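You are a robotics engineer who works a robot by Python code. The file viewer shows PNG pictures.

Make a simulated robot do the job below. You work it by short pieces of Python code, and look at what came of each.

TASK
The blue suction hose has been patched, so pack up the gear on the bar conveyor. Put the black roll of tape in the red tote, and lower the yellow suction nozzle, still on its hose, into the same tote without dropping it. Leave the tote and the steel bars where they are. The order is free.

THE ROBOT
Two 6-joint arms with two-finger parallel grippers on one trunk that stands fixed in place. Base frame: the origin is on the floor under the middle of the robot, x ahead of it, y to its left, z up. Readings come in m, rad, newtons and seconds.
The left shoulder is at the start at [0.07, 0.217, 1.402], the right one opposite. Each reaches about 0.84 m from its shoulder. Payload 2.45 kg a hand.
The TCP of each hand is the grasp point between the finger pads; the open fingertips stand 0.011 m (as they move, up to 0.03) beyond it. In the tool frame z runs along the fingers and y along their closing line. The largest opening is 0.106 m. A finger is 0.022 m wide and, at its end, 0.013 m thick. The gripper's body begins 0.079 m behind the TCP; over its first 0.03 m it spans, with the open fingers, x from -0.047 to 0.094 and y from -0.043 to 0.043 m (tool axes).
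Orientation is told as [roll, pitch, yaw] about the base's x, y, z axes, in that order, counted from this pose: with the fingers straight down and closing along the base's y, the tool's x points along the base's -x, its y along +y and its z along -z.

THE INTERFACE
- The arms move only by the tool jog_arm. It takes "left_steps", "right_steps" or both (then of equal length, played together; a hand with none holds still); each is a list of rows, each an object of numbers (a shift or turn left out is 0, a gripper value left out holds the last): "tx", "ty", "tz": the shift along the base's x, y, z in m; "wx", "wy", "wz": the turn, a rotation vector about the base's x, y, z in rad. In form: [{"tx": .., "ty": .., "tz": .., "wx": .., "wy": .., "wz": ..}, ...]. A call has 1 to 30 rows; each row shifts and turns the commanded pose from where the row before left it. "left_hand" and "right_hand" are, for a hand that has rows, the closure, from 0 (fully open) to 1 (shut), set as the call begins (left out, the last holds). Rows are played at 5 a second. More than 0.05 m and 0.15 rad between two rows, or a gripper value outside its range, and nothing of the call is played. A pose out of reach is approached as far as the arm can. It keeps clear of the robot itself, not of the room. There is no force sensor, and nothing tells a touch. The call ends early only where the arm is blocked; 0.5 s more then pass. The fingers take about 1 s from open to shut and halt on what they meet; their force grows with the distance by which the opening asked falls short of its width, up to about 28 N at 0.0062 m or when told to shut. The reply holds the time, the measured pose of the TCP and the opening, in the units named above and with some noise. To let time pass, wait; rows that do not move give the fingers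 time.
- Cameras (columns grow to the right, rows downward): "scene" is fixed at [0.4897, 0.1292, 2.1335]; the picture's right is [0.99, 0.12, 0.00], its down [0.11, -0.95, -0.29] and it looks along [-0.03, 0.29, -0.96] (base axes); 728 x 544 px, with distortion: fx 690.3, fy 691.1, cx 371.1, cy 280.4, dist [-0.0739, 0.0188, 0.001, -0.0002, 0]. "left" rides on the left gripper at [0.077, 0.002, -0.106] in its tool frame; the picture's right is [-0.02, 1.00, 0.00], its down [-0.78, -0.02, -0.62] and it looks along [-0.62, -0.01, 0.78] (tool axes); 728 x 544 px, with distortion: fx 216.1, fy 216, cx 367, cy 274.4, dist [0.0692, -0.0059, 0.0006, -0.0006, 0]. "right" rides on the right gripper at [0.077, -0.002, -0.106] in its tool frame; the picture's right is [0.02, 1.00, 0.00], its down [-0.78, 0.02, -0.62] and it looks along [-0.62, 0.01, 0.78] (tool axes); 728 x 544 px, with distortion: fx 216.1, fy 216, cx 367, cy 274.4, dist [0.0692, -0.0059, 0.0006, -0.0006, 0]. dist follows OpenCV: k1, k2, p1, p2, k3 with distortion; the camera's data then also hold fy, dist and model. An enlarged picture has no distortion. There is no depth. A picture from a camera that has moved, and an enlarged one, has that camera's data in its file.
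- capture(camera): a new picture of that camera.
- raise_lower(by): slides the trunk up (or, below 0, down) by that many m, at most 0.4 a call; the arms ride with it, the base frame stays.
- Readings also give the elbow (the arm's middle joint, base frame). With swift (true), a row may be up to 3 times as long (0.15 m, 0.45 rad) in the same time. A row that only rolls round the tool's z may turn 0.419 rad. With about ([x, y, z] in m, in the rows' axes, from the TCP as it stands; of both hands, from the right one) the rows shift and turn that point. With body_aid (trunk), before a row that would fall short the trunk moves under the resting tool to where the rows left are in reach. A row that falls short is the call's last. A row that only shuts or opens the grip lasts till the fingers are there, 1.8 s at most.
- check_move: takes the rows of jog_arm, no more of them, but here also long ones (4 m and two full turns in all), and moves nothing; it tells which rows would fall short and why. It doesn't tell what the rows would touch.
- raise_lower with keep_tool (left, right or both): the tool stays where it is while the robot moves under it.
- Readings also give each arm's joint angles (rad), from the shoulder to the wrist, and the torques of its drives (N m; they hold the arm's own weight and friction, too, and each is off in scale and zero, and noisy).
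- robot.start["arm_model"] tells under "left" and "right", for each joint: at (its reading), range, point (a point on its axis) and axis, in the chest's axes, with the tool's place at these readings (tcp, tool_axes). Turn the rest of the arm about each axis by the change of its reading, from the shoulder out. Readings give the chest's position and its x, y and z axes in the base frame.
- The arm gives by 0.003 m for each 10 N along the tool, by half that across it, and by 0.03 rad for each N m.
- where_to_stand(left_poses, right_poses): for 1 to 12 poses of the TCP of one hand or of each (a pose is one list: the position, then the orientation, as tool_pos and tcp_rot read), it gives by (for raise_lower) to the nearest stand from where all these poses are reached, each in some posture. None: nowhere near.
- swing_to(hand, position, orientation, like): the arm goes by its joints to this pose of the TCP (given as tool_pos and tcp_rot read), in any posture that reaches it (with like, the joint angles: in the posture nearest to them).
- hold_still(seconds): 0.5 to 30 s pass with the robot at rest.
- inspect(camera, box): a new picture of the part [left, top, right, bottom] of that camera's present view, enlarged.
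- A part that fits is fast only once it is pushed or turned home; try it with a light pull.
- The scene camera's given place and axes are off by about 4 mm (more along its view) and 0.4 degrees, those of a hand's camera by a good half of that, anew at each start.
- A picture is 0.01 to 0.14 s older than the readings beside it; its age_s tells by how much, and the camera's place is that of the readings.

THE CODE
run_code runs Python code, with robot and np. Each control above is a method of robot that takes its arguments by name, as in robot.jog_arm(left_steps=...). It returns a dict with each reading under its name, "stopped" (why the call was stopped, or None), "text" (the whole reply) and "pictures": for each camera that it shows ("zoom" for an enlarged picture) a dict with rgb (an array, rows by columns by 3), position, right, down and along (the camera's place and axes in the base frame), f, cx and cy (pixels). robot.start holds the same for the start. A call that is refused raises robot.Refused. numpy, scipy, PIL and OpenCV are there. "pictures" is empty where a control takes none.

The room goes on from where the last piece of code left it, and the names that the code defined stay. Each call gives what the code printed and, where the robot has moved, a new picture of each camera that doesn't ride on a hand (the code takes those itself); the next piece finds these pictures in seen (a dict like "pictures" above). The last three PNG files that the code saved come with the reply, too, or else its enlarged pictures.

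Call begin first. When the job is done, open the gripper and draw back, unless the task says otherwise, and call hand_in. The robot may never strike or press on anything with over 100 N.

Request:
begin()

```text
The code runs in /workdir/runs/start0.
time: 0.0
left_tool_pos: [0.6414, 0.2166, 1.15]
left_tcp_rot: [0.0, 0.002, 0.002]
left_gripper_width: 0.1056
left_joint angles: [0.969, 0.0, 0.0, 1.047, 0.002, -2.014, 0.002]
left_joint torques: [21.41, 0.49, -1.08, 9.3, -0.05, -0.06, 0.0]
left_elbow: [0.3317, 0.2171, 1.2598]
right_tool_pos: [0.642, -0.2163, 1.1506]
right_tcp_rot: [0.001, 0.0, 0.0]
right_gripper_width: 0.106
right_joint angles: [0.97, 0.0, 0.0, 1.049, 0.0, -2.016, 0.0]
right_joint torques: [17.24, -1.67, 3.38, 5.61, 0.04, -0.19, -0.05]
right_elbow: [0.329, -0.2173, 1.2568]
trunk travel left (down, up): [-0.875, 0.065]
chest position: [0.0048, -0.0006, 1.4016]
chest axes: [[1.0, 0.0, -0.0042], [0.0, 1.0, 0.0], [0.0042, 0.0, 1.0]]
at 0 s; pictures: scene
```

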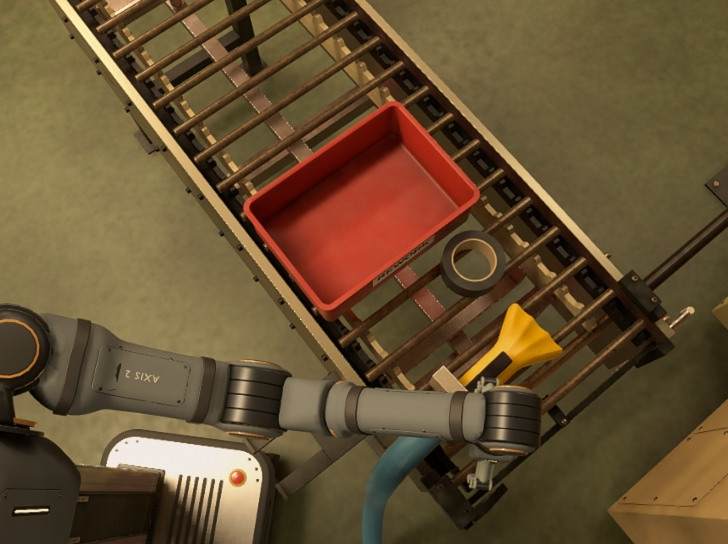

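```python
import numpy as np, cv2
from PIL import Image
print(robot.start.keys())
print(robot.start['arm_model'])
for c in ['left','right']:
    r=robot.capture(camera=c)
    p=r['pictures'][c]
    print({k:v for k,v in p.items() if k!='rgb'})
    Image.fromarray(p['rgb']).save(f'{c}.png')
r=robot.inspect(camera='scene',box=[350,200,650,500])
print(r['text'])
Image.fromarray(r['pictures']['zoom']['rgb']).save('z.png')
print({k:v for k,v in robot.start['pictures']['scene'].items() if k!='rgb'})
```

```text
dict_keys(['stopped', 'text', 'time', 'left_tool_pos', 'left_tcp_rot', 'left_gripper_width', 'left_joint angles', 'left_joint torques', 'left_elbow', 'right_tool_pos', 'right_tcp_rot', 'right_gripper_width', 'right_joint angles', 'right_joint torques', 'right_elbow', 'trunk travel left (down, up)', 'chest position', 'chest axes', 'pictures', 'arm_model'])
{'left': {'at': [0.96883, 0.00052, 0.0, 1.04755, 0.00087, -2.01341, 0.00105], 'range': [[-1.15192, 2.96706], [-0.40143, 2.56563], [0.0, 0.0], [0.03491, 2.51327], [-2.86234, 2.86234], [-2.00713, 0.95993], [-3.00197, 3.00197]], 'point': [[0.064, 0.1476, 0.0007], [0.064, 0.2166, 0.0007], [0.1378, 0.2167, -0.0495], [0.3267, 0.2168, -0.1423], [0.4325, 0.2168, -0.1241], [0.6299, 0.2169, -0.0287], [0.6303, 0.2169, -0.0837]], 'axis': [[0.0, -1.0, 0.0], [0.5627, 0.0, 0.8266], [0.0, 0.0, 0.0], [0.0004, -1.0, -0.0003], [-0.9005, -0.0002, -0.4348], [0.0, -1.0, 0.0005], [-0.0073, 0.0005, 1.0]], 'slides': [False, False, False, False, False, False, False], 'tcp': [0.6315, 0.2168, -0.2457], 'tool_axes': [[-1.0, -0.0011, -0.0073], [-0.0011, 1.0, -0.0005], [0.0073, -0.0005, -1.0]]}, 'right': {'at': [0.96988, 0.00035, 0.0, 1.04929, 0.0007, -2.01603, 0.00035], 'range': [[-1.15192, 2.96706], [-0.40143, 2.56563], [0.0, 0.0], [0.03491, 2.51327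], [-2.86234, 2.86234], [-2.00713, 0.95993], [-3.00197, 3.00197]], 'point': [[0.064, -0.1477, 0.0007], [0.064, -0.2167, 0.0007], [0.1379, -0.2168, -0.0495], [0.3268, -0.2168, -0.142], [0.4326, -0.2169, -0.1235], [0.6297, -0.2169, -0.0277], [0.6301, -0.2169, -0.0827]], 'axis': [[0.0, -1.0, 0.0], [-0.5619, 0.0, -0.8272], [0.0, 0.0, 0.0], [-0.0003, -1.0, 0.0002], [0.8993, -0.0002, 0.4373], [0.0, -1.0, -0.0004], [0.0073, 0.0004, -1.0]], 'slides': [False, False, False, False, False, False, False], 'tcp': [0.6313, -0.2168, -0.2447], 'tool_axes': [[-1.0, 0.0005, -0.0073], [0.0005, 1.0, 0.0004], [0.0073, 0.0004, -1.0]]}}
{'position': array([0.5644, 0.2179, 1.2566]), 'right': array([ 0.02  ,  0.9998, -0.0013]), 'down': array([ 0.7837, -0.0149,  0.621 ]), 'along': array([ 0.6208, -0.0134, -0.7839]), 'f': 216.1, 'cx': 367.0, 'cy': 274.4, 'fy': 216.0, 'dist': array([ 0.0692, -0.0059,  0.0006, -0.0006,  0.    ]), 'model': 'radial', 'age_s': 0.04}
{'position': array([ 0.5635, -0.2201,  1.2589]), 'right': array([-2.050e-02,  9.998e-01,  6.000e-04]), 'down': array([0.7843, 0.0156, 0.6201]), 'along': array([ 0.62  ,  0.0132, -0.7845]), 'f': 216.1, 'cx': 367.0, 'cy': 274.4, 'fy': 216.0, 'dist': array([ 0.0692, -0.0059,  0.0006, -0.0006,  0.    ]), 'model': 'radial', 'age_s': 0.025}
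1.78 times; it has an f, cx and cy of its own
{'position': array([0.4897, 0.1292, 2.1335]), 'right': array([0.9932, 0.1168, 0.    ]), 'down': array([ 0.1117, -0.9495, -0.2931]), 'along': array([-0.0342,  0.2911, -0.9561]), 'f': 690.3, 'cx': 371.1, 'cy': 280.4, 'fy': 691.1, 'dist': array([-0.0739,  0.0188,  0.001 , -0.0002,  0.    ]), 'model': 'radial', 'age_s': 0.071}
at 0 s; pictures: left.png, right.png, z.png
```

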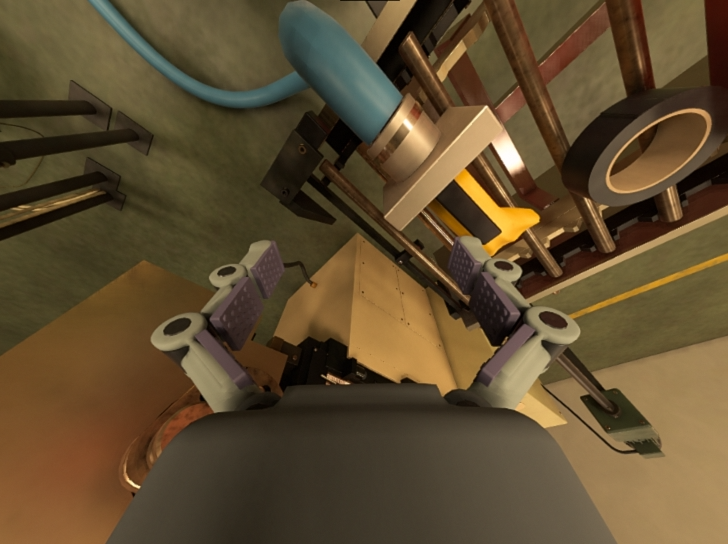

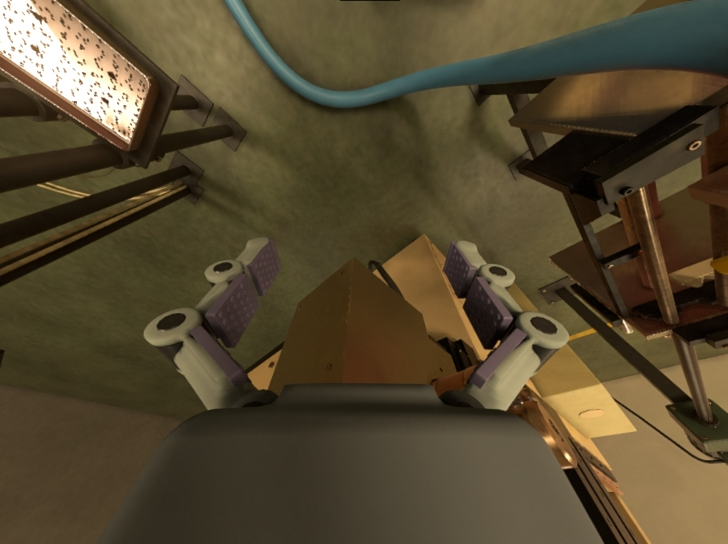

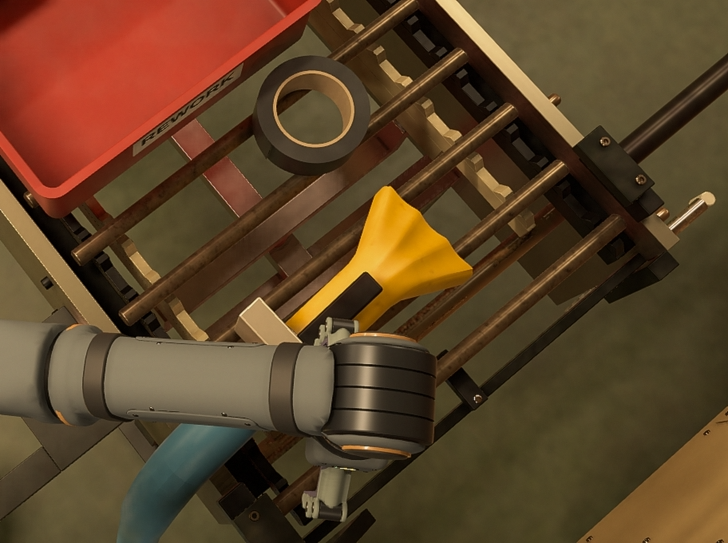

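```python
from scipy.spatial.transform import Rotation as Rot
def K(p): return np.array([[p['f'],0,p['cx']],[0,p.get('fy',p['f']),p['cy']],[0,0,1.]])
def D(p): return np.array(p.get('dist',np.zeros(5)),float)
def Rm(p): return np.array([p['right'],p['down'],p['along']],float)
def ray(p,uv):
    n=cv2.undistortPointsIter(np.array([[uv]],float),K(p),D(p),None,None,(3,100,1e-9))[0,0]
    d=Rm(p).T@np.array([n[0],n[1],1.]); return np.array(p['position'],float),d/np.linalg.norm(d)
def proj(p,X):
    X=np.atleast_2d(np.array(X,float)); c=(X-p['position'])@Rm(p).T
    return cv2.projectPoints(c,np.zeros(3),np.zeros(3),K(p),D(p))[0][:,0]
def onz(p,uv,z):
    o,d=ray(p,uv); return o+d*(z-o[2])/d[2]
def tri(*obs):
    A=np.zeros((3,3));b=np.zeros(3);rs=[]
    for p,uv in obs:
        o,d=ray(p,uv);M=np.eye(3)-np.outer(d,d);A+=M;b+=M@o;rs.append((o,M))
    X=np.linalg.solve(A,b)
    return X.round(4),[round(float(np.linalg.norm(M@(X-o))),4) for o,M in rs]
def cap(c,name=None):
    p=robot.capture(camera=c)['pictures'][c]
    if name: Image.fromarray(p['rgb']).save(name+'.png')
    return p
def zoom(c,box,name=None):
    p=robot.inspect(camera=c,box=box)['pictures']['zoom']
    if name: Image.fromarray(p['rgb']).save(name+'.png')
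    return p
S0=robot.start['pictures']['scene']
L0=cap('left'); R0=cap('right')
print(tri((S0,(474,261)),(L0,(658,151))))
print(tri((S0,(444,366)),(L0,(487,106))))
print(tri((S0,(514,304)),(L0,(539,214))))
print(tri((S0,(340,343)),(L0,(490,0))))
print(tri((S0,(368,377)),(L0,(408,38))))
ZL0=zoom('left',[260,0,560,280],'z1')
ZL1=zoom('left',[500,20,728,280],'z2')
```

```text
(array([0.6277, 0.5444, 0.9594]), [0.0005, 0.0005])
(array([0.5837, 0.3491, 0.9499]), [0.0071, 0.0071])
(array([0.7115, 0.4825, 0.9239]), [0.0018, 0.0018])
(array([0.389 , 0.4947, 0.4153]), [0.0254, 0.0254])
(array([0.464 , 0.3429, 0.554 ]), [0.0372, 0.0372])
at 0 s; pictures: z1.png, z2.png
```

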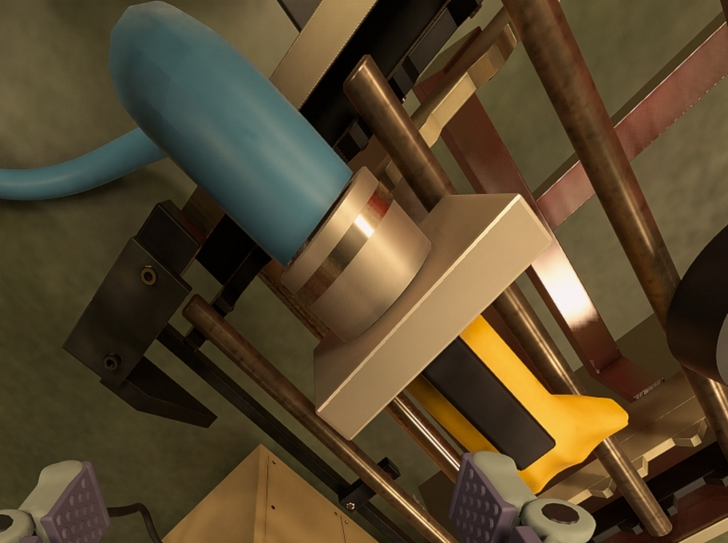

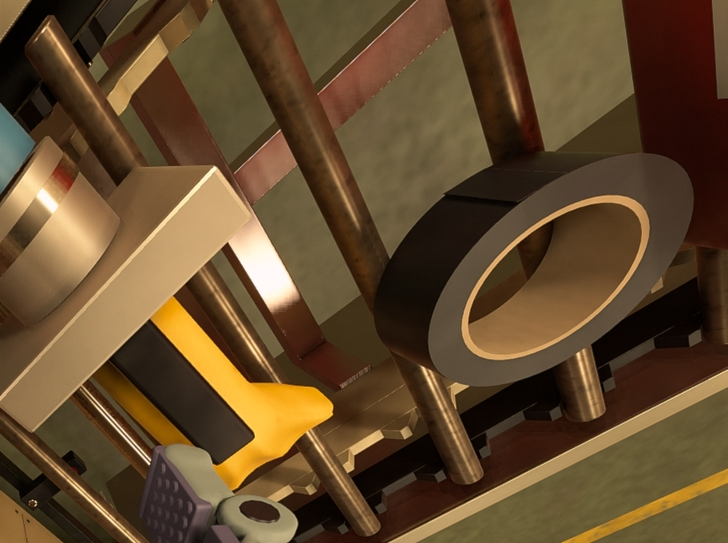

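```python
R_0=np.diag([-1.,1,-1])
def Rtool(rpy): return Rot.from_euler('xyz',rpy).as_matrix()@R_0
def rpy_of(R): return Rot.from_matrix(R@R_0.T).as_euler('xyz')
state=dict(robot.start)
def upd(r):
    global state
    state={**state,**{k:v for k,v in r.items() if k!='pictures'}}; return r
def pose(h): return np.array(state[h+'_tool_pos'],float),Rtool(state[h+'_tcp_rot'])
def rows_to(p0,R0_,p1,R1,step=0.03,ang=0.1):
    d=np.array(p1)-p0; w=Rot.from_matrix(R1@R0_.T).as_rotvec()
    n=max(1,int(np.ceil(max(np.linalg.norm(d)/step,np.linalg.norm(w)/ang))))
    return [dict(tx=d[0]/n,ty=d[1]/n,tz=d[2]/n,wx=w[0]/n,wy=w[1]/n,wz=w[2]/n) for i in range(n)]
def show(h):
    print('t',state['time'],h,state[h+'_tool_pos'],state[h+'_tcp_rot'],'w',state[h+'_gripper_width'],'q',state[h+'_joint angles'],'tau',state[h+'_joint torques'],'el',state[h+'_elbow'],'chest',state['chest position'],'stop',state['stopped'])
def go(h,p1,rpy=None,step=0.03,ang=0.1,grip=None,check=True,R=None,**kw):
    p0,R0_=pose(h); R1=R if R is not None else (R0_ if rpy is None else Rtool(rpy))
    rows=rows_to(p0,R0_,p1,R1,step,ang)
    for i in range(0,len(rows),30):
        a={h+'_steps':rows[i:i+30]}
        if grip is not None: a[h+'_hand']=grip
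        r=upd(robot.jog_arm(**a,**kw))
        if r['stopped']: print(r['text']);break
    show(h); return r
def chk(h,wps):
    p0,R0_=pose(h); rows=[]
    for p1,rpy in wps:
        R1=Rtool(rpy) if np.ndim(rpy)==1 else rpy
        rows+=rows_to(p0,R0_,p1,R1,9,9); p0=np.array(p1);R0_=R1
    r=robot.check_move(**{h+'_steps':rows}); print(r['text']); return r
chk('left',[([0.55,0.05,1.15],[0,0,0])])
chk('left',[([0.45,0.25,1.15],[0,0,0])])
chk('left',[([0.45,0.5,1.15],[0,0,0])])
chk('left',[([0.6,0.05,1.15],[0,0.3,0])])
```

```text
left hand would fall short: row 1 (row 1: joint 5 at its end (1 is at the shoulder); short by 0.179 m and 0.0 rad; no clear posture reaches the last pose from here; with body_aid the robot looks for a place from which the rows are in reach)
left hand would fall short: row 1 (row 1: joint 5 at its end (1 is at the shoulder); short by 0.191 m and 0.0 rad; no clear posture reaches the last pose from here; it does with the tool turned by [-0.524, 0.0, 0.0] rad about the base axes; with body_aid the robot looks for a place from which the rows are in reach)
left hand would fall short: row 1 (row 1: joint 5 at its end (1 is at the shoulder); short by 0.335 m and 0.0 rad; another posture of the arm reaches the last pose; with body_aid the robot looks for a place from which the rows are in reach)
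left hand would fall short: row 1 (row 1: joint 5 at its end (1 is at the shoulder); short by 0.159 m and 0.279 rad; another posture of the arm reaches the last pose; with body_aid the robot looks for a place from which the rows are in reach)
at 0 s; pictures: scene
```

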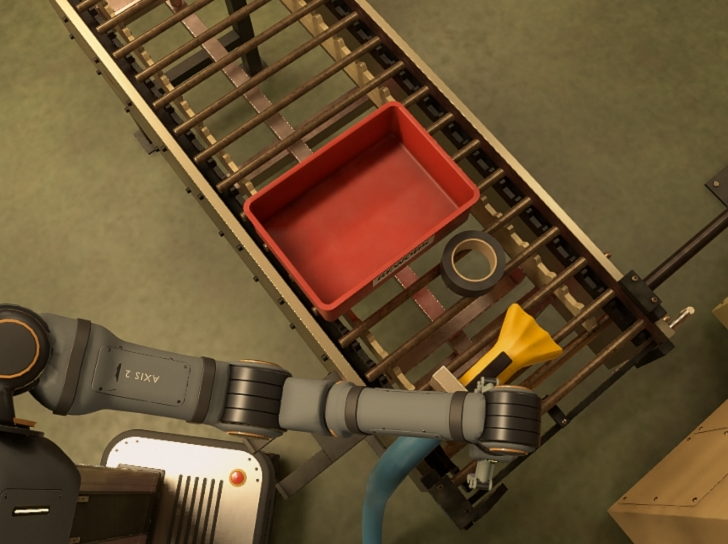

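```python
from scipy.optimize import least_squares
AM=robot.start['arm_model']
def fk(h,q,chest=None,full=False):
    m=AM[h]; T=np.eye(4); pts=[]
    for i in range(7):
        a=np.array(m['axis'][i],float); p=np.array(m['point'][i])
        pts.append(T[:3,:3]@p+T[:3,3])
        if np.linalg.norm(a)<.5: continue
        R=Rot.from_rotvec(a/np.linalg.norm(a)*(q[i]-m['at'][i])).as_matrix()
        Ti=np.eye(4);Ti[:3,:3]=R;Ti[:3,3]=p-R@p;T=T@Ti
    c=np.array(state['chest position'] if chest is None else chest); C=np.array(state['chest axes']).T
    P=c+C@(T[:3,:3]@np.array(m['tcp'])+T[:3,3]); R=C@T[:3,:3]@np.array(m['tool_axes']).T
    if full: return P,R,[c+C@x for x in pts]
    return P,R
IDX=[0,1,3,4,5,6]
def ik(h,P,R,q0=None,chest=None):
    q0=np.array(state[h+'_joint angles'] if q0 is None else q0,float)
    rg=np.array(AM[h]['range'])[IDX]
    def f(x):
        q=np.zeros(7);q[IDX]=x;p,r=fk(h,q,chest)
        return np.r_[p-P,0.3*Rot.from_matrix(r@R.T).as_rotvec()]
    s=least_squares(f,np.clip(q0[IDX],rg[:,0]+1e-3,rg[:,1]-1e-3),bounds=(rg[:,0],rg[:,1]))
    q=np.zeros(7);q[IDX]=s.x
    return q.round(3),round(float(np.linalg.norm(s.fun)),4)
print(fk('left',state['left_joint angles']))
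for zc in [1.4016,1.465]:
  for P in [[.63,.54,1.1],[.63,.54,.95],[.65,.38,.93],[.65,.38,1.1],[.42,.62,1.1],[.42,.62,.95],[.5,.6,1.15],[.65,.05,1.12]]:
    print(zc,P,ik('left',np.array(P),Rtool([0,0,0.6]),chest=[0.005,0,zc]))
for uv in [(244,205),(394,100),(480,192),(328,315)]:
    print([onz(S0,uv,z).round(3) for z in (0.98,1.02)])
```

```text
(array([0.63512463, 0.21566258, 1.1531765 ]), array([[-1.00003316, -0.00113711,  0.00212899],
       [-0.00113733,  0.99999844, -0.00181638],
       [-0.00212748, -0.00181074, -1.00003167]]))
1.4016 [0.63, 0.54, 1.1] (array([ 1.303,  0.521,  0.   ,  0.191,  0.131, -1.481,  0.089]), 0.0246)
1.4016 [0.63, 0.54, 0.95] (array([ 1.048,  0.489,  0.   ,  0.191,  0.243, -1.199,  0.102]), 0.0549)
1.4016 [0.65, 0.38, 0.93] (array([ 1.048,  0.252,  0.   ,  0.191,  0.131, -1.206,  0.339]), 0.027)
1.4016 [0.65, 0.38, 1.1] (array([ 1.097,  0.286,  0.   ,  0.607,  0.13 , -1.72 ,  0.364]), 0.0)
1.4016 [0.42, 0.62, 1.1] (array([ 0.225,  1.19 ,  0.   ,  1.226,  1.139, -1.659,  0.28 ]), 0.0)
1.4016 [0.42, 0.62, 0.95] (array([ 0.305,  0.885,  0.   ,  0.901,  0.841, -1.431,  0.093]), 0.0)
1.4016 [0.5, 0.6, 1.15] (array([ 0.797,  0.856,  0.   ,  0.956,  0.59 , -1.897,  0.122]), 0.0)
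1.4016 [0.65, 0.05, 1.12] (array([ 1.117, -0.294,  0.   ,  0.631, -0.13 , -1.764,  0.841]), 0.0)
1.465 [0.63, 0.54, 1.1] (array([ 1.192,  0.51 ,  0.   ,  0.191,  0.182, -1.365,  0.094]), 0.034)
1.465 [0.63, 0.54, 0.95] (array([ 0.949,  0.468,  0.   ,  0.191,  0.281, -1.076,  0.108]), 0.0762)
1.465 [0.65, 0.38, 0.93] (array([ 0.953,  0.241,  0.   ,  0.191,  0.15 , -1.074,  0.342]), 0.0505)
1.465 [0.65, 0.38, 1.1] (array([ 1.146,  0.27 ,  0.   ,  0.324,  0.111, -1.484,  0.344]), 0.0)
1.465 [0.42, 0.62, 1.1] (array([ 0.223,  1.067,  0.   ,  1.135,  1.023, -1.573,  0.221]), 0.0)
1.465 [0.42, 0.62, 0.95] (array([ 0.475,  0.758,  0.   ,  0.56 ,  0.697, -1.261, -0.058]), 0.0)
1.465 [0.5, 0.6, 1.15] (array([ 0.713,  0.822,  0.   ,  0.891,  0.599, -1.756,  0.112]), 0.0)
1.465 [0.65, 0.05, 1.12] (array([ 1.113, -0.281,  0.   ,  0.444, -0.123, -1.573,  0.853]), 0.0)
[array([0.203, 0.595, 0.98 ]), array([0.213, 0.579, 1.02 ])]
[array([0.45 , 0.843, 0.98 ]), array([0.451, 0.819, 1.02 ])]
[array([0.626, 0.671, 0.98 ]), array([0.621, 0.652, 1.02 ])]
[array([0.382, 0.41 , 0.98 ]), array([0.386, 0.4  , 1.02 ])]
at 0 s; pictures: none, as the robot has not moved
```

```python
chk('left',[([0.60,0.38,1.16],[0,-0.15,0.3]),([0.48,0.62,1.17],[0,-0.15,0.6])])
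go('left',[0.60,0.38,1.16],[0,-0.15,0.3])
L1=cap('left','l1')
ZL1a=zoom('left',[200,0,540,260],'z1')
go('left',[0.48,0.62,1.17],[0,-0.15,0.6])
L2=cap('left','l2')
S1=cap('scene')
```

```text
left hand would fall short: row 1 (row 1: joint 5 at its end (1 is at the shoulder); short by 0.147 m and 0.279 rad; another posture of the arm reaches the last pose; with body_aid the robot looks for a place from which the rows are in reach)
t 1.5 left [0.6367, 0.2352, 1.1516] [0.001, -0.016, 0.031] w 0.1056 q [0.937, 0.038, 0.0, 1.107, 0.024, -2.025, 0.01] tau [20.98, 0.13, -1.04, 9.09, -0.03, -0.01, 0.04] el [0.3253, 0.2287, 1.2501] chest [0.0047, -0.0005, 1.4016] stop None
t 2.3 left [0.6363, 0.2447, 1.15] [0.002, -0.025, 0.051] w 0.1056 q [0.923, 0.058, 0.0, 1.126, 0.037, -2.023, 0.019] tau [21.39, 1.03, -1.1, 9.04, -0.12, -0.03, 0.03] el [0.3248, 0.2316, 1.2466] chest [0.0046, -0.0003, 1.4016] stop None
at 2 s; pictures: scene, l1.png, z1.png, l2.png
```

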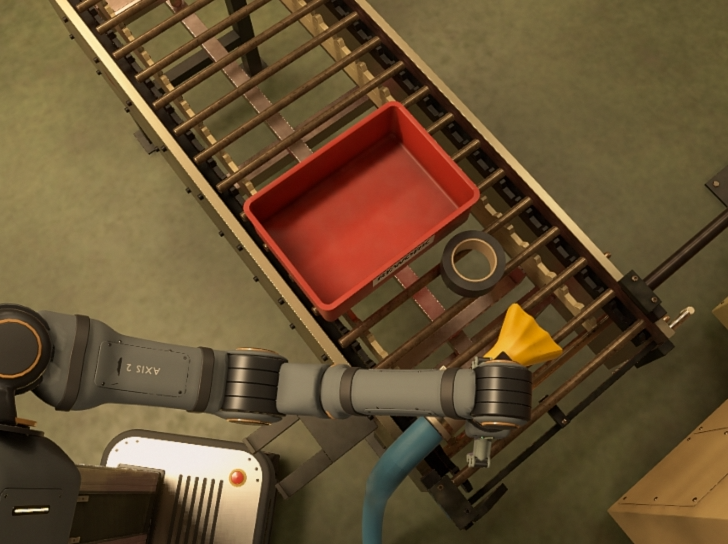

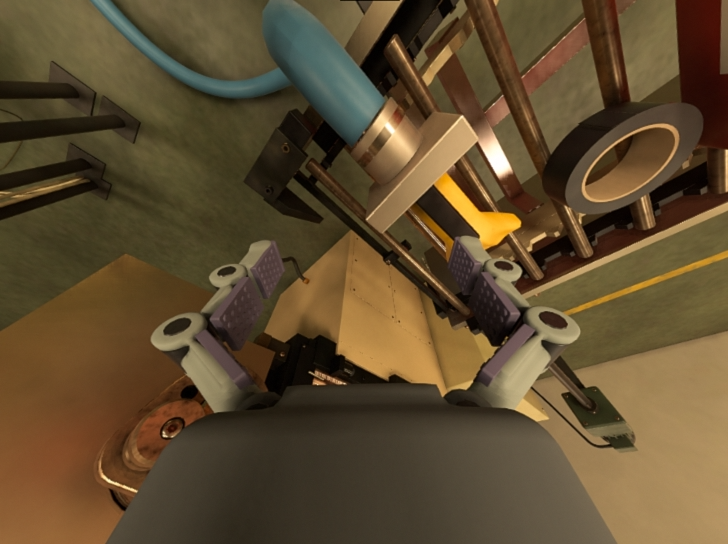

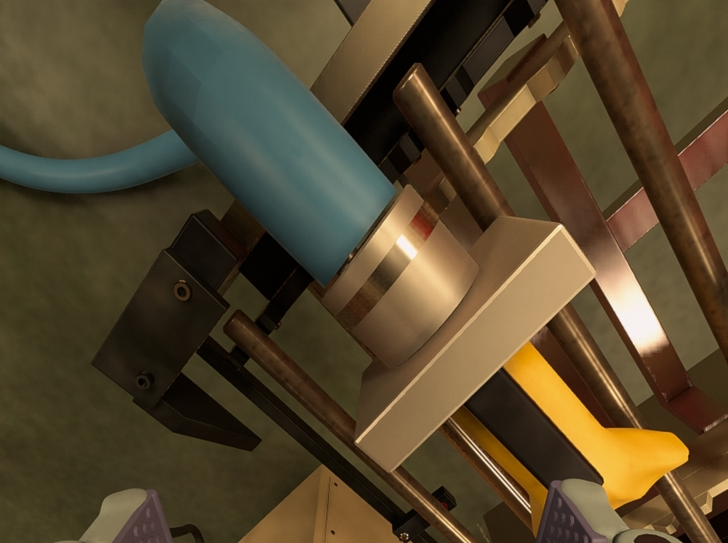

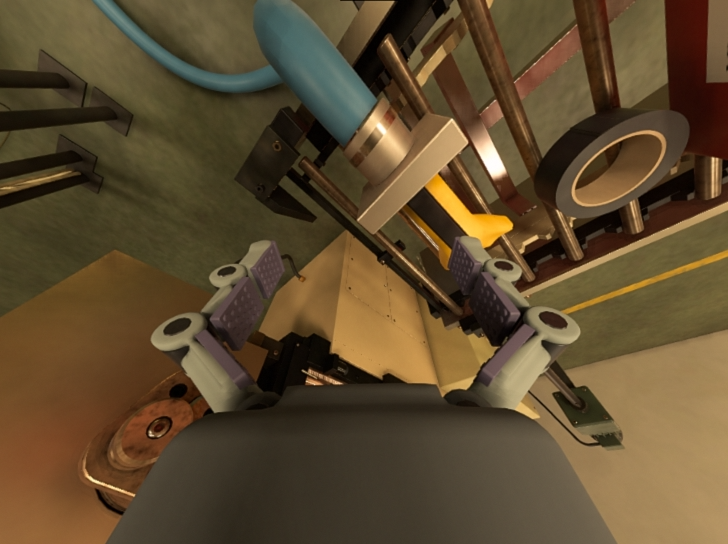

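```python
def path_ok(h,wps,chest=None,q0=None,start=None,verbose=True):
    p0,R0_=pose(h) if start is None else start; q=state[h+'_joint angles'] if q0 is None else q0; worst=0
    for p1,rpy in wps:
        R1=Rtool(rpy) if np.ndim(rpy)==1 else rpy
        w=Rot.from_matrix(R1@R0_.T).as_rotvec(); qs=[];e2=0
        for s in np.linspace(0,1,7)[1:]:
            q,e=ik(h,p0+s*(np.array(p1)-p0),Rot.from_rotvec(s*w).as_matrix()@R0_,q,chest); e2=max(e2,e); qs.append(q)
        qs=np.array(qs); worst=max(worst,e2)
        if verbose: print(np.round(p1,3),'err',e2,'q',q,'min q6',qs[:,5].min(),'min q4',qs[:,3].min())
        p0=np.array(p1);R0_=R1
    return worst
W=[([0.665,0.34,1.14],[0,-0.05,0.2]),([0.61,0.50,1.15],[0,-0.15,0.4]),([0.50,0.64,1.15],[0,-0.15,0.7])]
path_ok('left',W); chk('left',W)
```

```text
[0.665 0.34  1.14 ] err 0 q [ 1.102  0.22   0.     0.736  0.101 -1.797  0.031] min q6 -1.969 min q4 0.736
[0.61 0.5  1.15] err 0 q [ 0.939  0.557  0.     0.937  0.331 -1.782  0.056] min q6 -1.823 min q4 0.81
[0.5  0.64 1.15] err 0 q [ 0.712  0.94   0.     0.993  0.664 -1.732  0.211] min q6 -1.792 min q4 0.977
every row is in reach
at 2 s; pictures: scene
```

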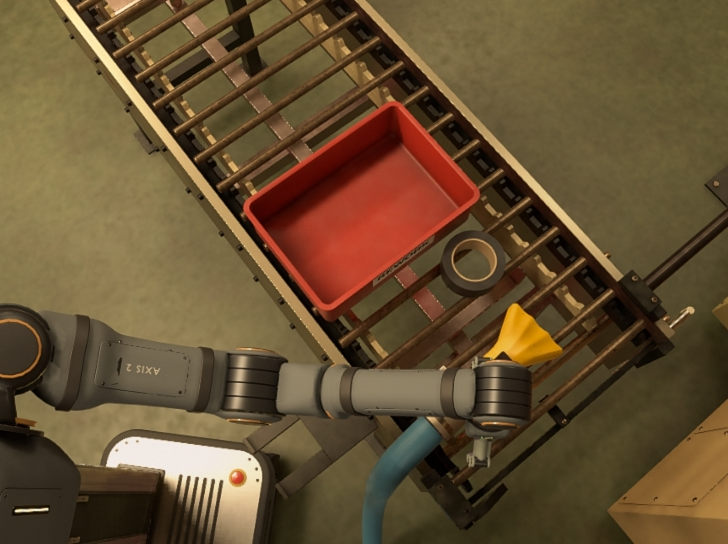

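```python
go('left',*W[0]); L1=cap('left','l1'); ZL1a=zoom('left',[200,0,540,260])
go('left',*W[1]); L2=cap('left','l2')
go('left',*W[2]); L3=cap('left','l3')
S1=cap('scene')
```

```text
t 4.4 left [0.6654, 0.3386, 1.1401] [0.0, -0.047, 0.192] w 0.1056 q [1.068, 0.223, 0.0, 0.81, 0.112, -1.834, 0.031] tau [21.66, 3.26, -1.06, 9.93, 0.01, -0.11, 0.02] el [0.3376, 0.2825, 1.2903] chest [0.0048, -0.0002, 1.4016] stop None
t 6.2 left [0.6079, 0.5023, 1.152] [0.001, -0.147, 0.4] w 0.1056 q [0.904, 0.581, 0.0, 1.0, 0.365, -1.81, 0.068] tau [18.11, 7.54, -1.26, 9.33, -0.11, 0.09, 0.02] el [0.282, 0.3823, 1.2709] chest [0.0054, 0.0009, 1.402] stop None
t 8.8 left [0.5021, 0.6396, 1.1513] [0.003, -0.152, 0.701] w 0.1056 q [0.674, 0.962, 0.0, 1.04, 0.7, -1.738, 0.241] tau [13.27, 14.83, -1.0, 7.83, -0.05, 0.09, 0.07] el [0.1994, 0.4604, 1.2874] chest [0.0046, 0.0016, 1.4013] stop None
at 9 s; pictures: scene, l1.png, l2.png, l3.png
```

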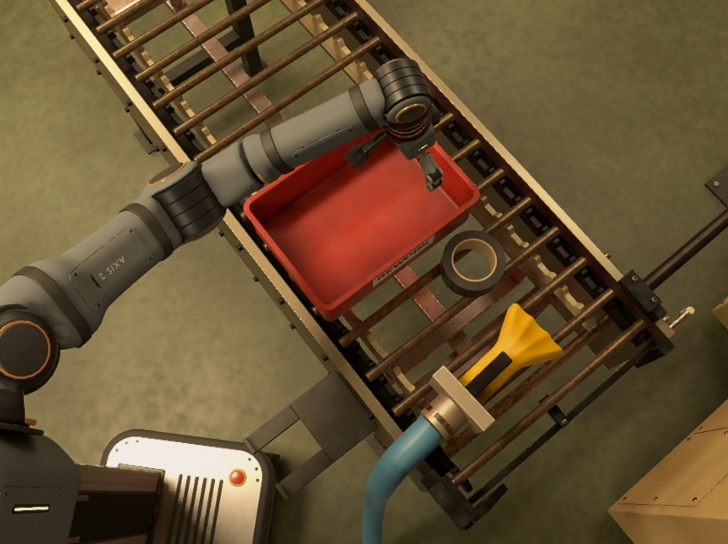

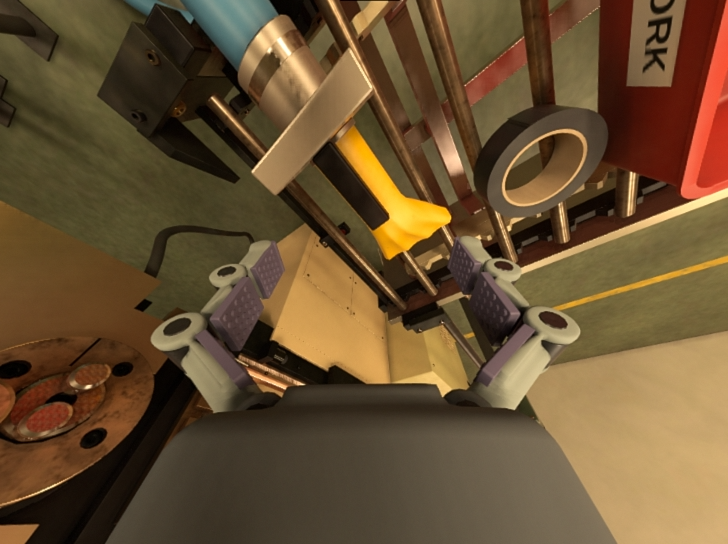

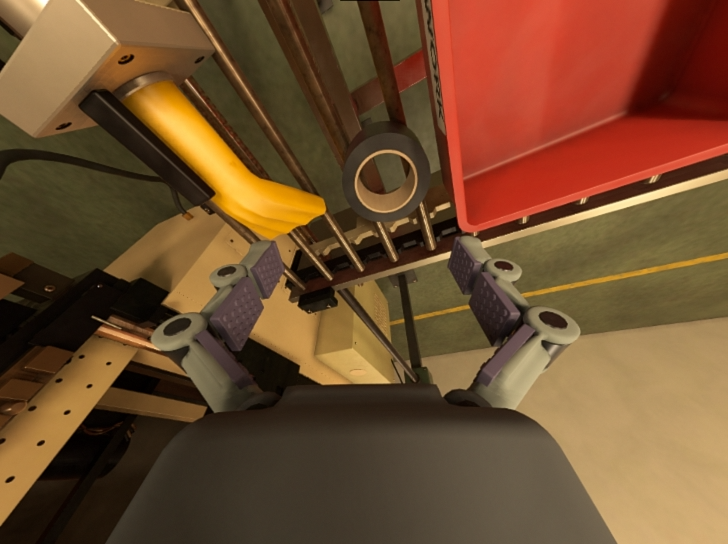

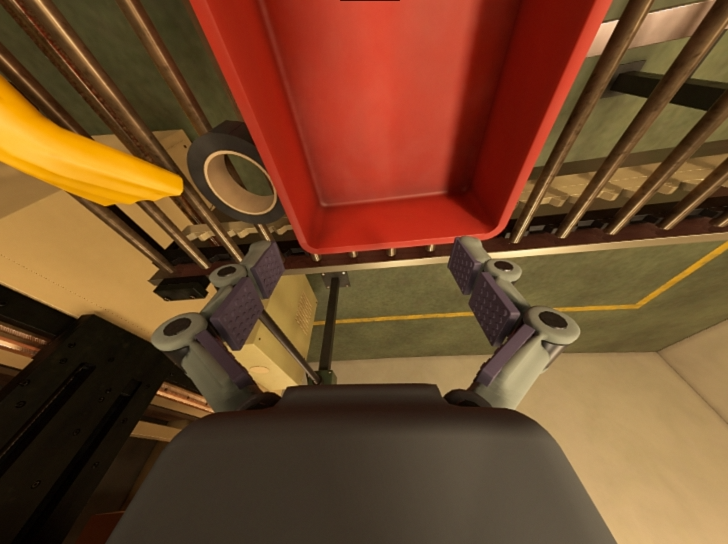

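```python
ZS1=zoom('scene',[400,290,580,460],'z1')
ZS2=zoom('scene',[420,200,540,310],'z2')
def up(p,box,name,s=3):
    im=Image.fromarray(p['rgb']).crop(box); im.resize((im.width*s,im.height*s),Image.LANCZOS).save(name+'.png')
up(L2,(0,0,350,270),'z3',3)
```

```text
at 9 s; pictures: z1.png, z2.png, z3.png
```

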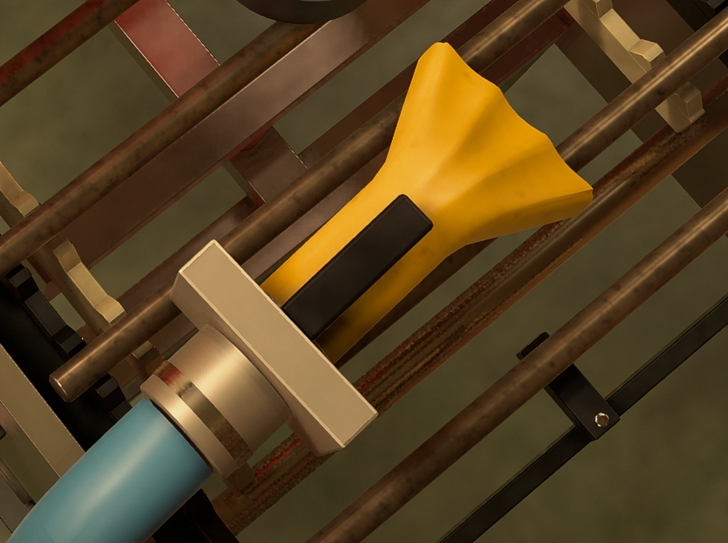

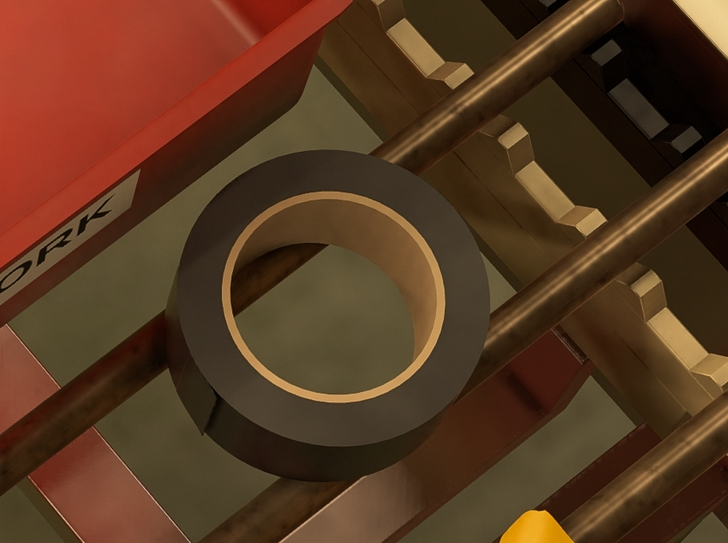

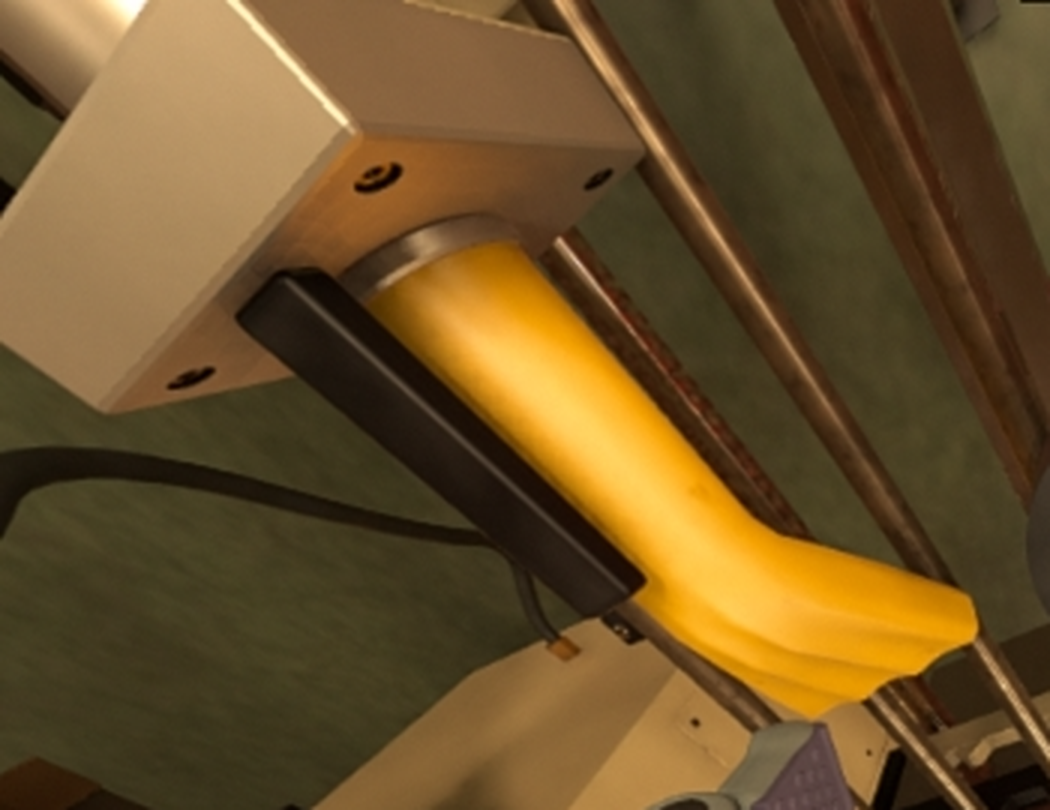

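```python
c3=lambda u,v:((u+.5)/3-.5,(v+.5)/3-.5)
print('flange FLtop',tri((ZS1,(214,240)),(L2,c3(355,130)),(L1,(373,90))))
print('flange FRtop',tri((ZS1,(377,413)),(L2,c3(105,412)),(L1,(275,195))))
print('flange BLtop',tri((ZS1,(180,272)),(L1,(349,48))))
print('flange BRtop',tri((ZS1,(342,448)),(L1,(252,171))))
print('handle FL',tri((ZS1,(402,195)),(L2,c3(628,592)),(L1,(388,216))))
print('handle FR',tri((ZS1,(433,226)),(L2,c3(587,617)),(L1,(372,229))))
print('handle BL',tri((ZS1,(281,308)),(L2,c3(278,272))))
print('mouth L',tri((ZS1,(441,42)),(L2,c3(975,625)),(L1,(451,214)),(L3,(184,184))))
print('mouth R',tri((ZS1,(594,190)),(L2,c3(812,716)),(L1,(388,259))))
print('tape',tri((ZS2,(333,297)),(L2,(386,181)),(L1,(545,168)),(L3,(240,183))))
print('tote far R',tri((S0,(480,193)),(L2,(465,231)),(L3,(308,253))))
print('tote far L',tri((S0,(394,100)),(L3,(498,236))))
print('tote floor far R',tri((S0,(462,208)),(L3,(322,206))))
print('tote floor far L',tri((S0,(399,143)),(L3,(466,189))))
up(S0,(230,85,500,335),'z1',4)
up(L3,(170,0,640,290),'z2',3)
```

```text
flange FLtop (array([0.5869, 0.3322, 1.039 ]), [0.0048, 0.0012, 0.0041])
flange FRtop (array([0.6728, 0.2573, 1.0415]), [0.0033, 0.0024, 0.0036])
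flange BLtop (array([0.5706, 0.3134, 1.0418]), [0.0043, 0.0043])
flange BRtop (array([0.6552, 0.2391, 1.0448]), [0.0023, 0.0023])
handle FL (array([0.6777, 0.3659, 1.0393]), [0.0032, 0.0019, 0.0039])
handle FR (array([0.6942, 0.3523, 1.0388]), [0.0027, 0.0017, 0.0037])
handle BL (array([0.6215, 0.3052, 1.0358]), [0.0024, 0.0024])
mouth L (array([0.7098, 0.477 , 0.9321]), [0.0053, 0.0039, 0.0017, 0.0047])
mouth R (array([0.7983, 0.4018, 0.9434]), [0.0027, 0.0013, 0.0038])
tape (array([0.6269, 0.5394, 0.968 ]), [0.0037, 0.0013, 0.002, 0.0009])
tote far R (array([0.6225, 0.6409, 1.0298]), [0.005, 0.0046, 0.0008])
tote far L (array([0.4548, 0.8153, 1.0225]), [0.0037, 0.0037])
tote floor far R (array([0.595 , 0.6373, 0.9647]), [0.005, 0.005])
tote floor far L (array([0.4618, 0.7873, 0.927 ]), [0.0079, 0.0079])
at 9 s; pictures: z1.png, z2.png
```

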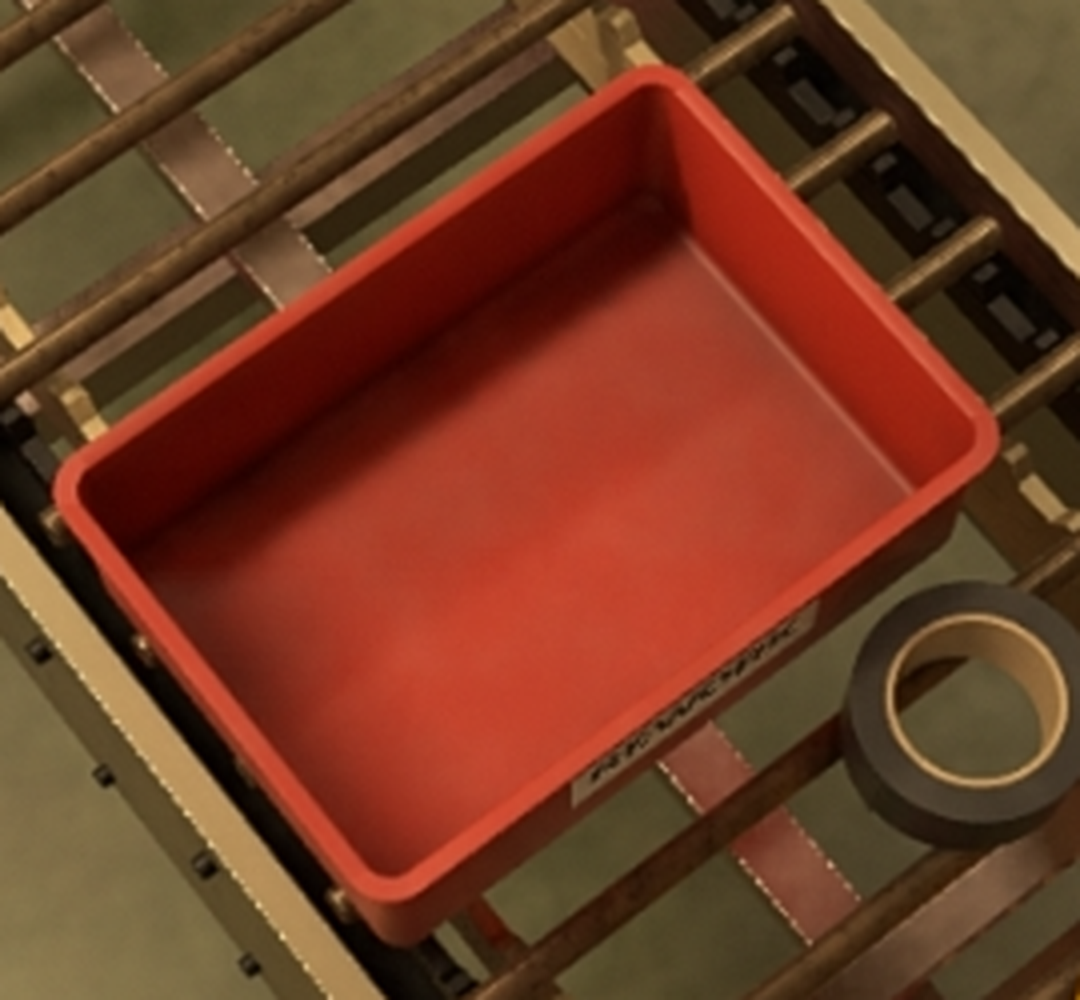

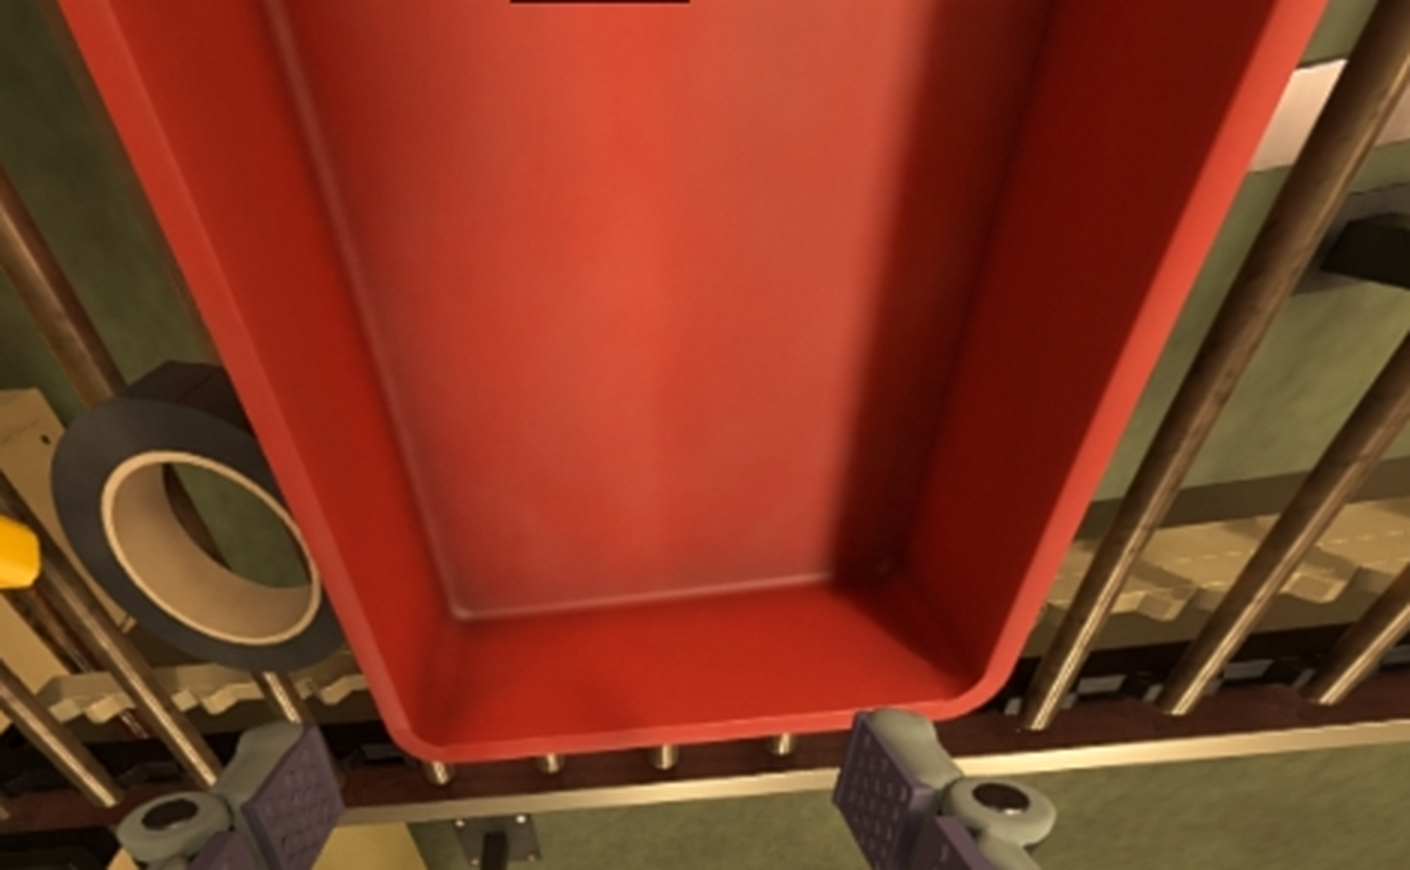

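```python
for uv in [(340,98),(280,72),(232,0),(420,80)]: print(onz(R0,uv,0.025).round(3))
p,_=pose('right')
chk('right',[(p+[0.01,0,0],[0,0,-1.4]),(p+[0.01,0,0],[0,0,-2.7])])
go('right',p+[0.01,0,0],[0,0,-1.4],ang=0.14); R1=cap('right','r1')
go('right',p+[0.01,0,0],[0,0,-2.7],ang=0.14); R2=cap('right','r2')
```

```text
[ 0.57  -0.335  0.025]
[ 0.502 -0.572  0.025]
[ 0.337 -0.69   0.025]
[ 0.51  -0.001  0.025]
every row is in reach
t 12.3 right [0.6493, -0.2171, 1.1522] [0.002, -0.001, -1.399] w 0.106 q [1.004, 0.005, 0.0, 0.986, 0.002, -1.984, 1.395] tau [16.89, -0.87, 3.23, 5.88, 0.13, -0.25, -0.07] el [0.3386, -0.2163, 1.2673] chest [0.0046, 0.0016, 1.4013] stop None
t 14.9 right [0.653, -0.2173, 1.1514] [0.002, 0.001, -2.699] w 0.106 q [1.023, 0.002, 0.0, 0.951, 0.0, -1.969, 2.7] tau [18.0, -2.26, 3.45, 5.88, -0.12, -0.15, -0.01] el [0.3379, -0.2181, 1.2718] chest [0.0045, 0.0017, 1.4014] stop None
at 15 s; pictures: scene, r1.png, r2.png
```

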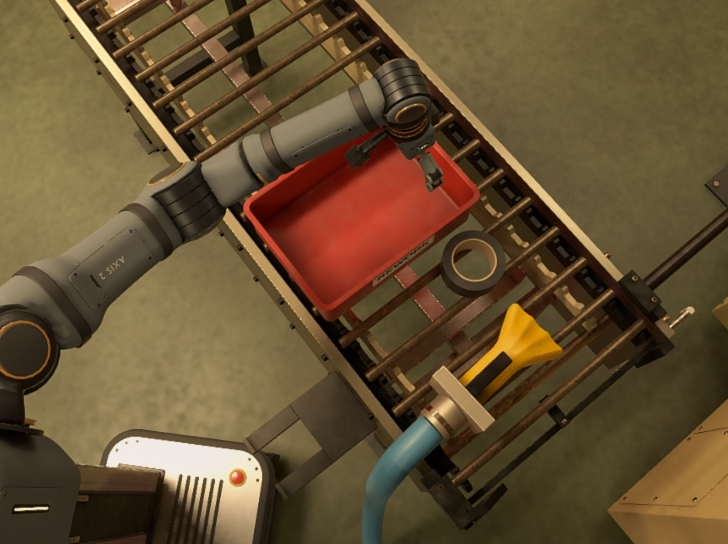

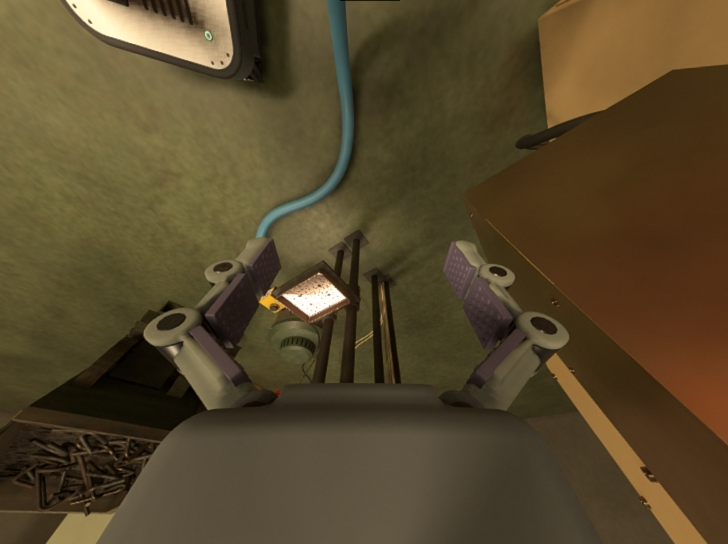

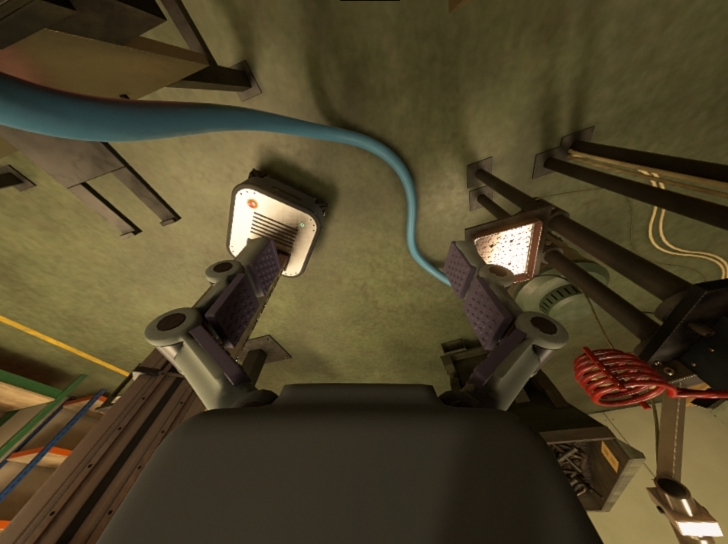

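```python
print('tape hand only',tri((L2,(386,181)),(L1,(545,168)),(L3,(240,183)),(L0,(658,151))))
for uv in [(178,297),(490,297),(333,149),(333,446),(231,297),(436,297)]: print(onz(ZS2,uv,0.968).round(4))
U=np.array([np.cos(np.radians(46.5)),np.sin(np.radians(46.5)),0]); V=np.array([-U[1],U[0],0])
T=np.array([0.627,0.540,0])
G=T-0.0465*U
for zc in [1.40,1.33,1.28,1.24]:
    for tilt in [0,0.12]:
        az=np.arctan2(G[1]-.217,G[0]-.07)
        R=Rot.from_rotvec(tilt*np.array([np.sin(az),-np.cos(az),0])).as_matrix()@Rtool([0,0,np.radians(136.5)])
        for z in [0.945,1.05]:
            q,e=ik('left',G+[0,0,z],R,q0=[1,.5,0,.8,.3,-1.6,-1.8],chest=[.005,0,zc]); print(zc,tilt,z,q,e,fk('left',q,[.005,0,zc],True)[2][3].round(3))
```

```text
tape hand only (array([0.6277, 0.5384, 0.966 ]), [0.0006, 0.0004, 0.001, 0.0011])
[0.5703 0.5366 0.968 ]
[0.6827 0.5499 0.968 ]
[0.6219 0.6005 0.968 ]
[0.6302 0.487  0.968 ]
[0.5893 0.5389 0.968 ]
[0.6632 0.5476 0.968 ]
1.4 0 0.945 [-1.152  2.482  0.     1.537  1.584 -0.226 -3.002] 0.144 [0.296 0.399 1.469]
1.4 0 1.05 [-1.042  2.506  0.     1.568  1.619 -0.323 -3.002] 0.1426 [0.291 0.393 1.495]
1.4 0.12 0.945 [-1.152  2.472  0.     1.513  1.557 -0.207 -3.002] 0.1182 [0.294 0.401 1.468]
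1.4 0.12 1.05 [-1.052  2.501  0.     1.535  1.59  -0.296 -3.002] 0.1121 [0.291 0.395 1.493]
1.33 0 0.945 [-1.142  2.531  0.     1.506  1.634 -0.258 -3.002] 0.1383 [0.303 0.387 1.405]
1.33 0 1.05 [-0.85   2.466  0.     1.675  1.612 -0.456 -3.002] 0.1547 [0.263 0.403 1.461]
1.33 0.12 0.945 [-1.152  2.527  0.     1.472  1.61  -0.234 -3.002] 0.1077 [0.303 0.388 1.402]
1.33 0.12 1.05 [-0.856  2.459  0.     1.648  1.571 -0.43  -3.002] 0.1249 [0.263 0.405 1.459]
1.28 0 0.945 [-1.     2.496  0.     1.593  1.615 -0.351 -3.002] 0.1448 [0.285 0.396 1.384]
1.28 0 1.05 [-0.72   2.448  0.     1.737  1.623 -0.548 -3.002] 0.1657 [0.242 0.407 1.433]
1.28 0.12 0.945 [-1.009  2.49   0.     1.561  1.583 -0.325 -3.002] 0.1145 [0.285 0.397 1.381]
1.28 0.12 1.05 [-0.725  2.441  0.     1.713  1.576 -0.522 -3.002] 0.1364 [0.242 0.409 1.431]
1.24 0 0.945 [-0.89   2.473  0.     1.654  1.611 -0.427 -3.002] 0.1517 [0.269 0.401 1.364]
1.24 0 1.05 [-0.62   2.439  0.     1.778  1.64  -0.618 -3.002] 0.1756 [0.225 0.409 1.408]
1.24 0.12 0.945 [-0.897  2.466  0.     1.626  1.572 -0.401 -3.002] 0.1218 [0.269 0.403 1.362]
1.24 0.12 1.05 [-0.625  2.435  0.     1.756  1.59  -0.591 -3.002] 0.1469 [0.225 0.41  1.406]
at 15 s; pictures: none, as the robot has not moved
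```

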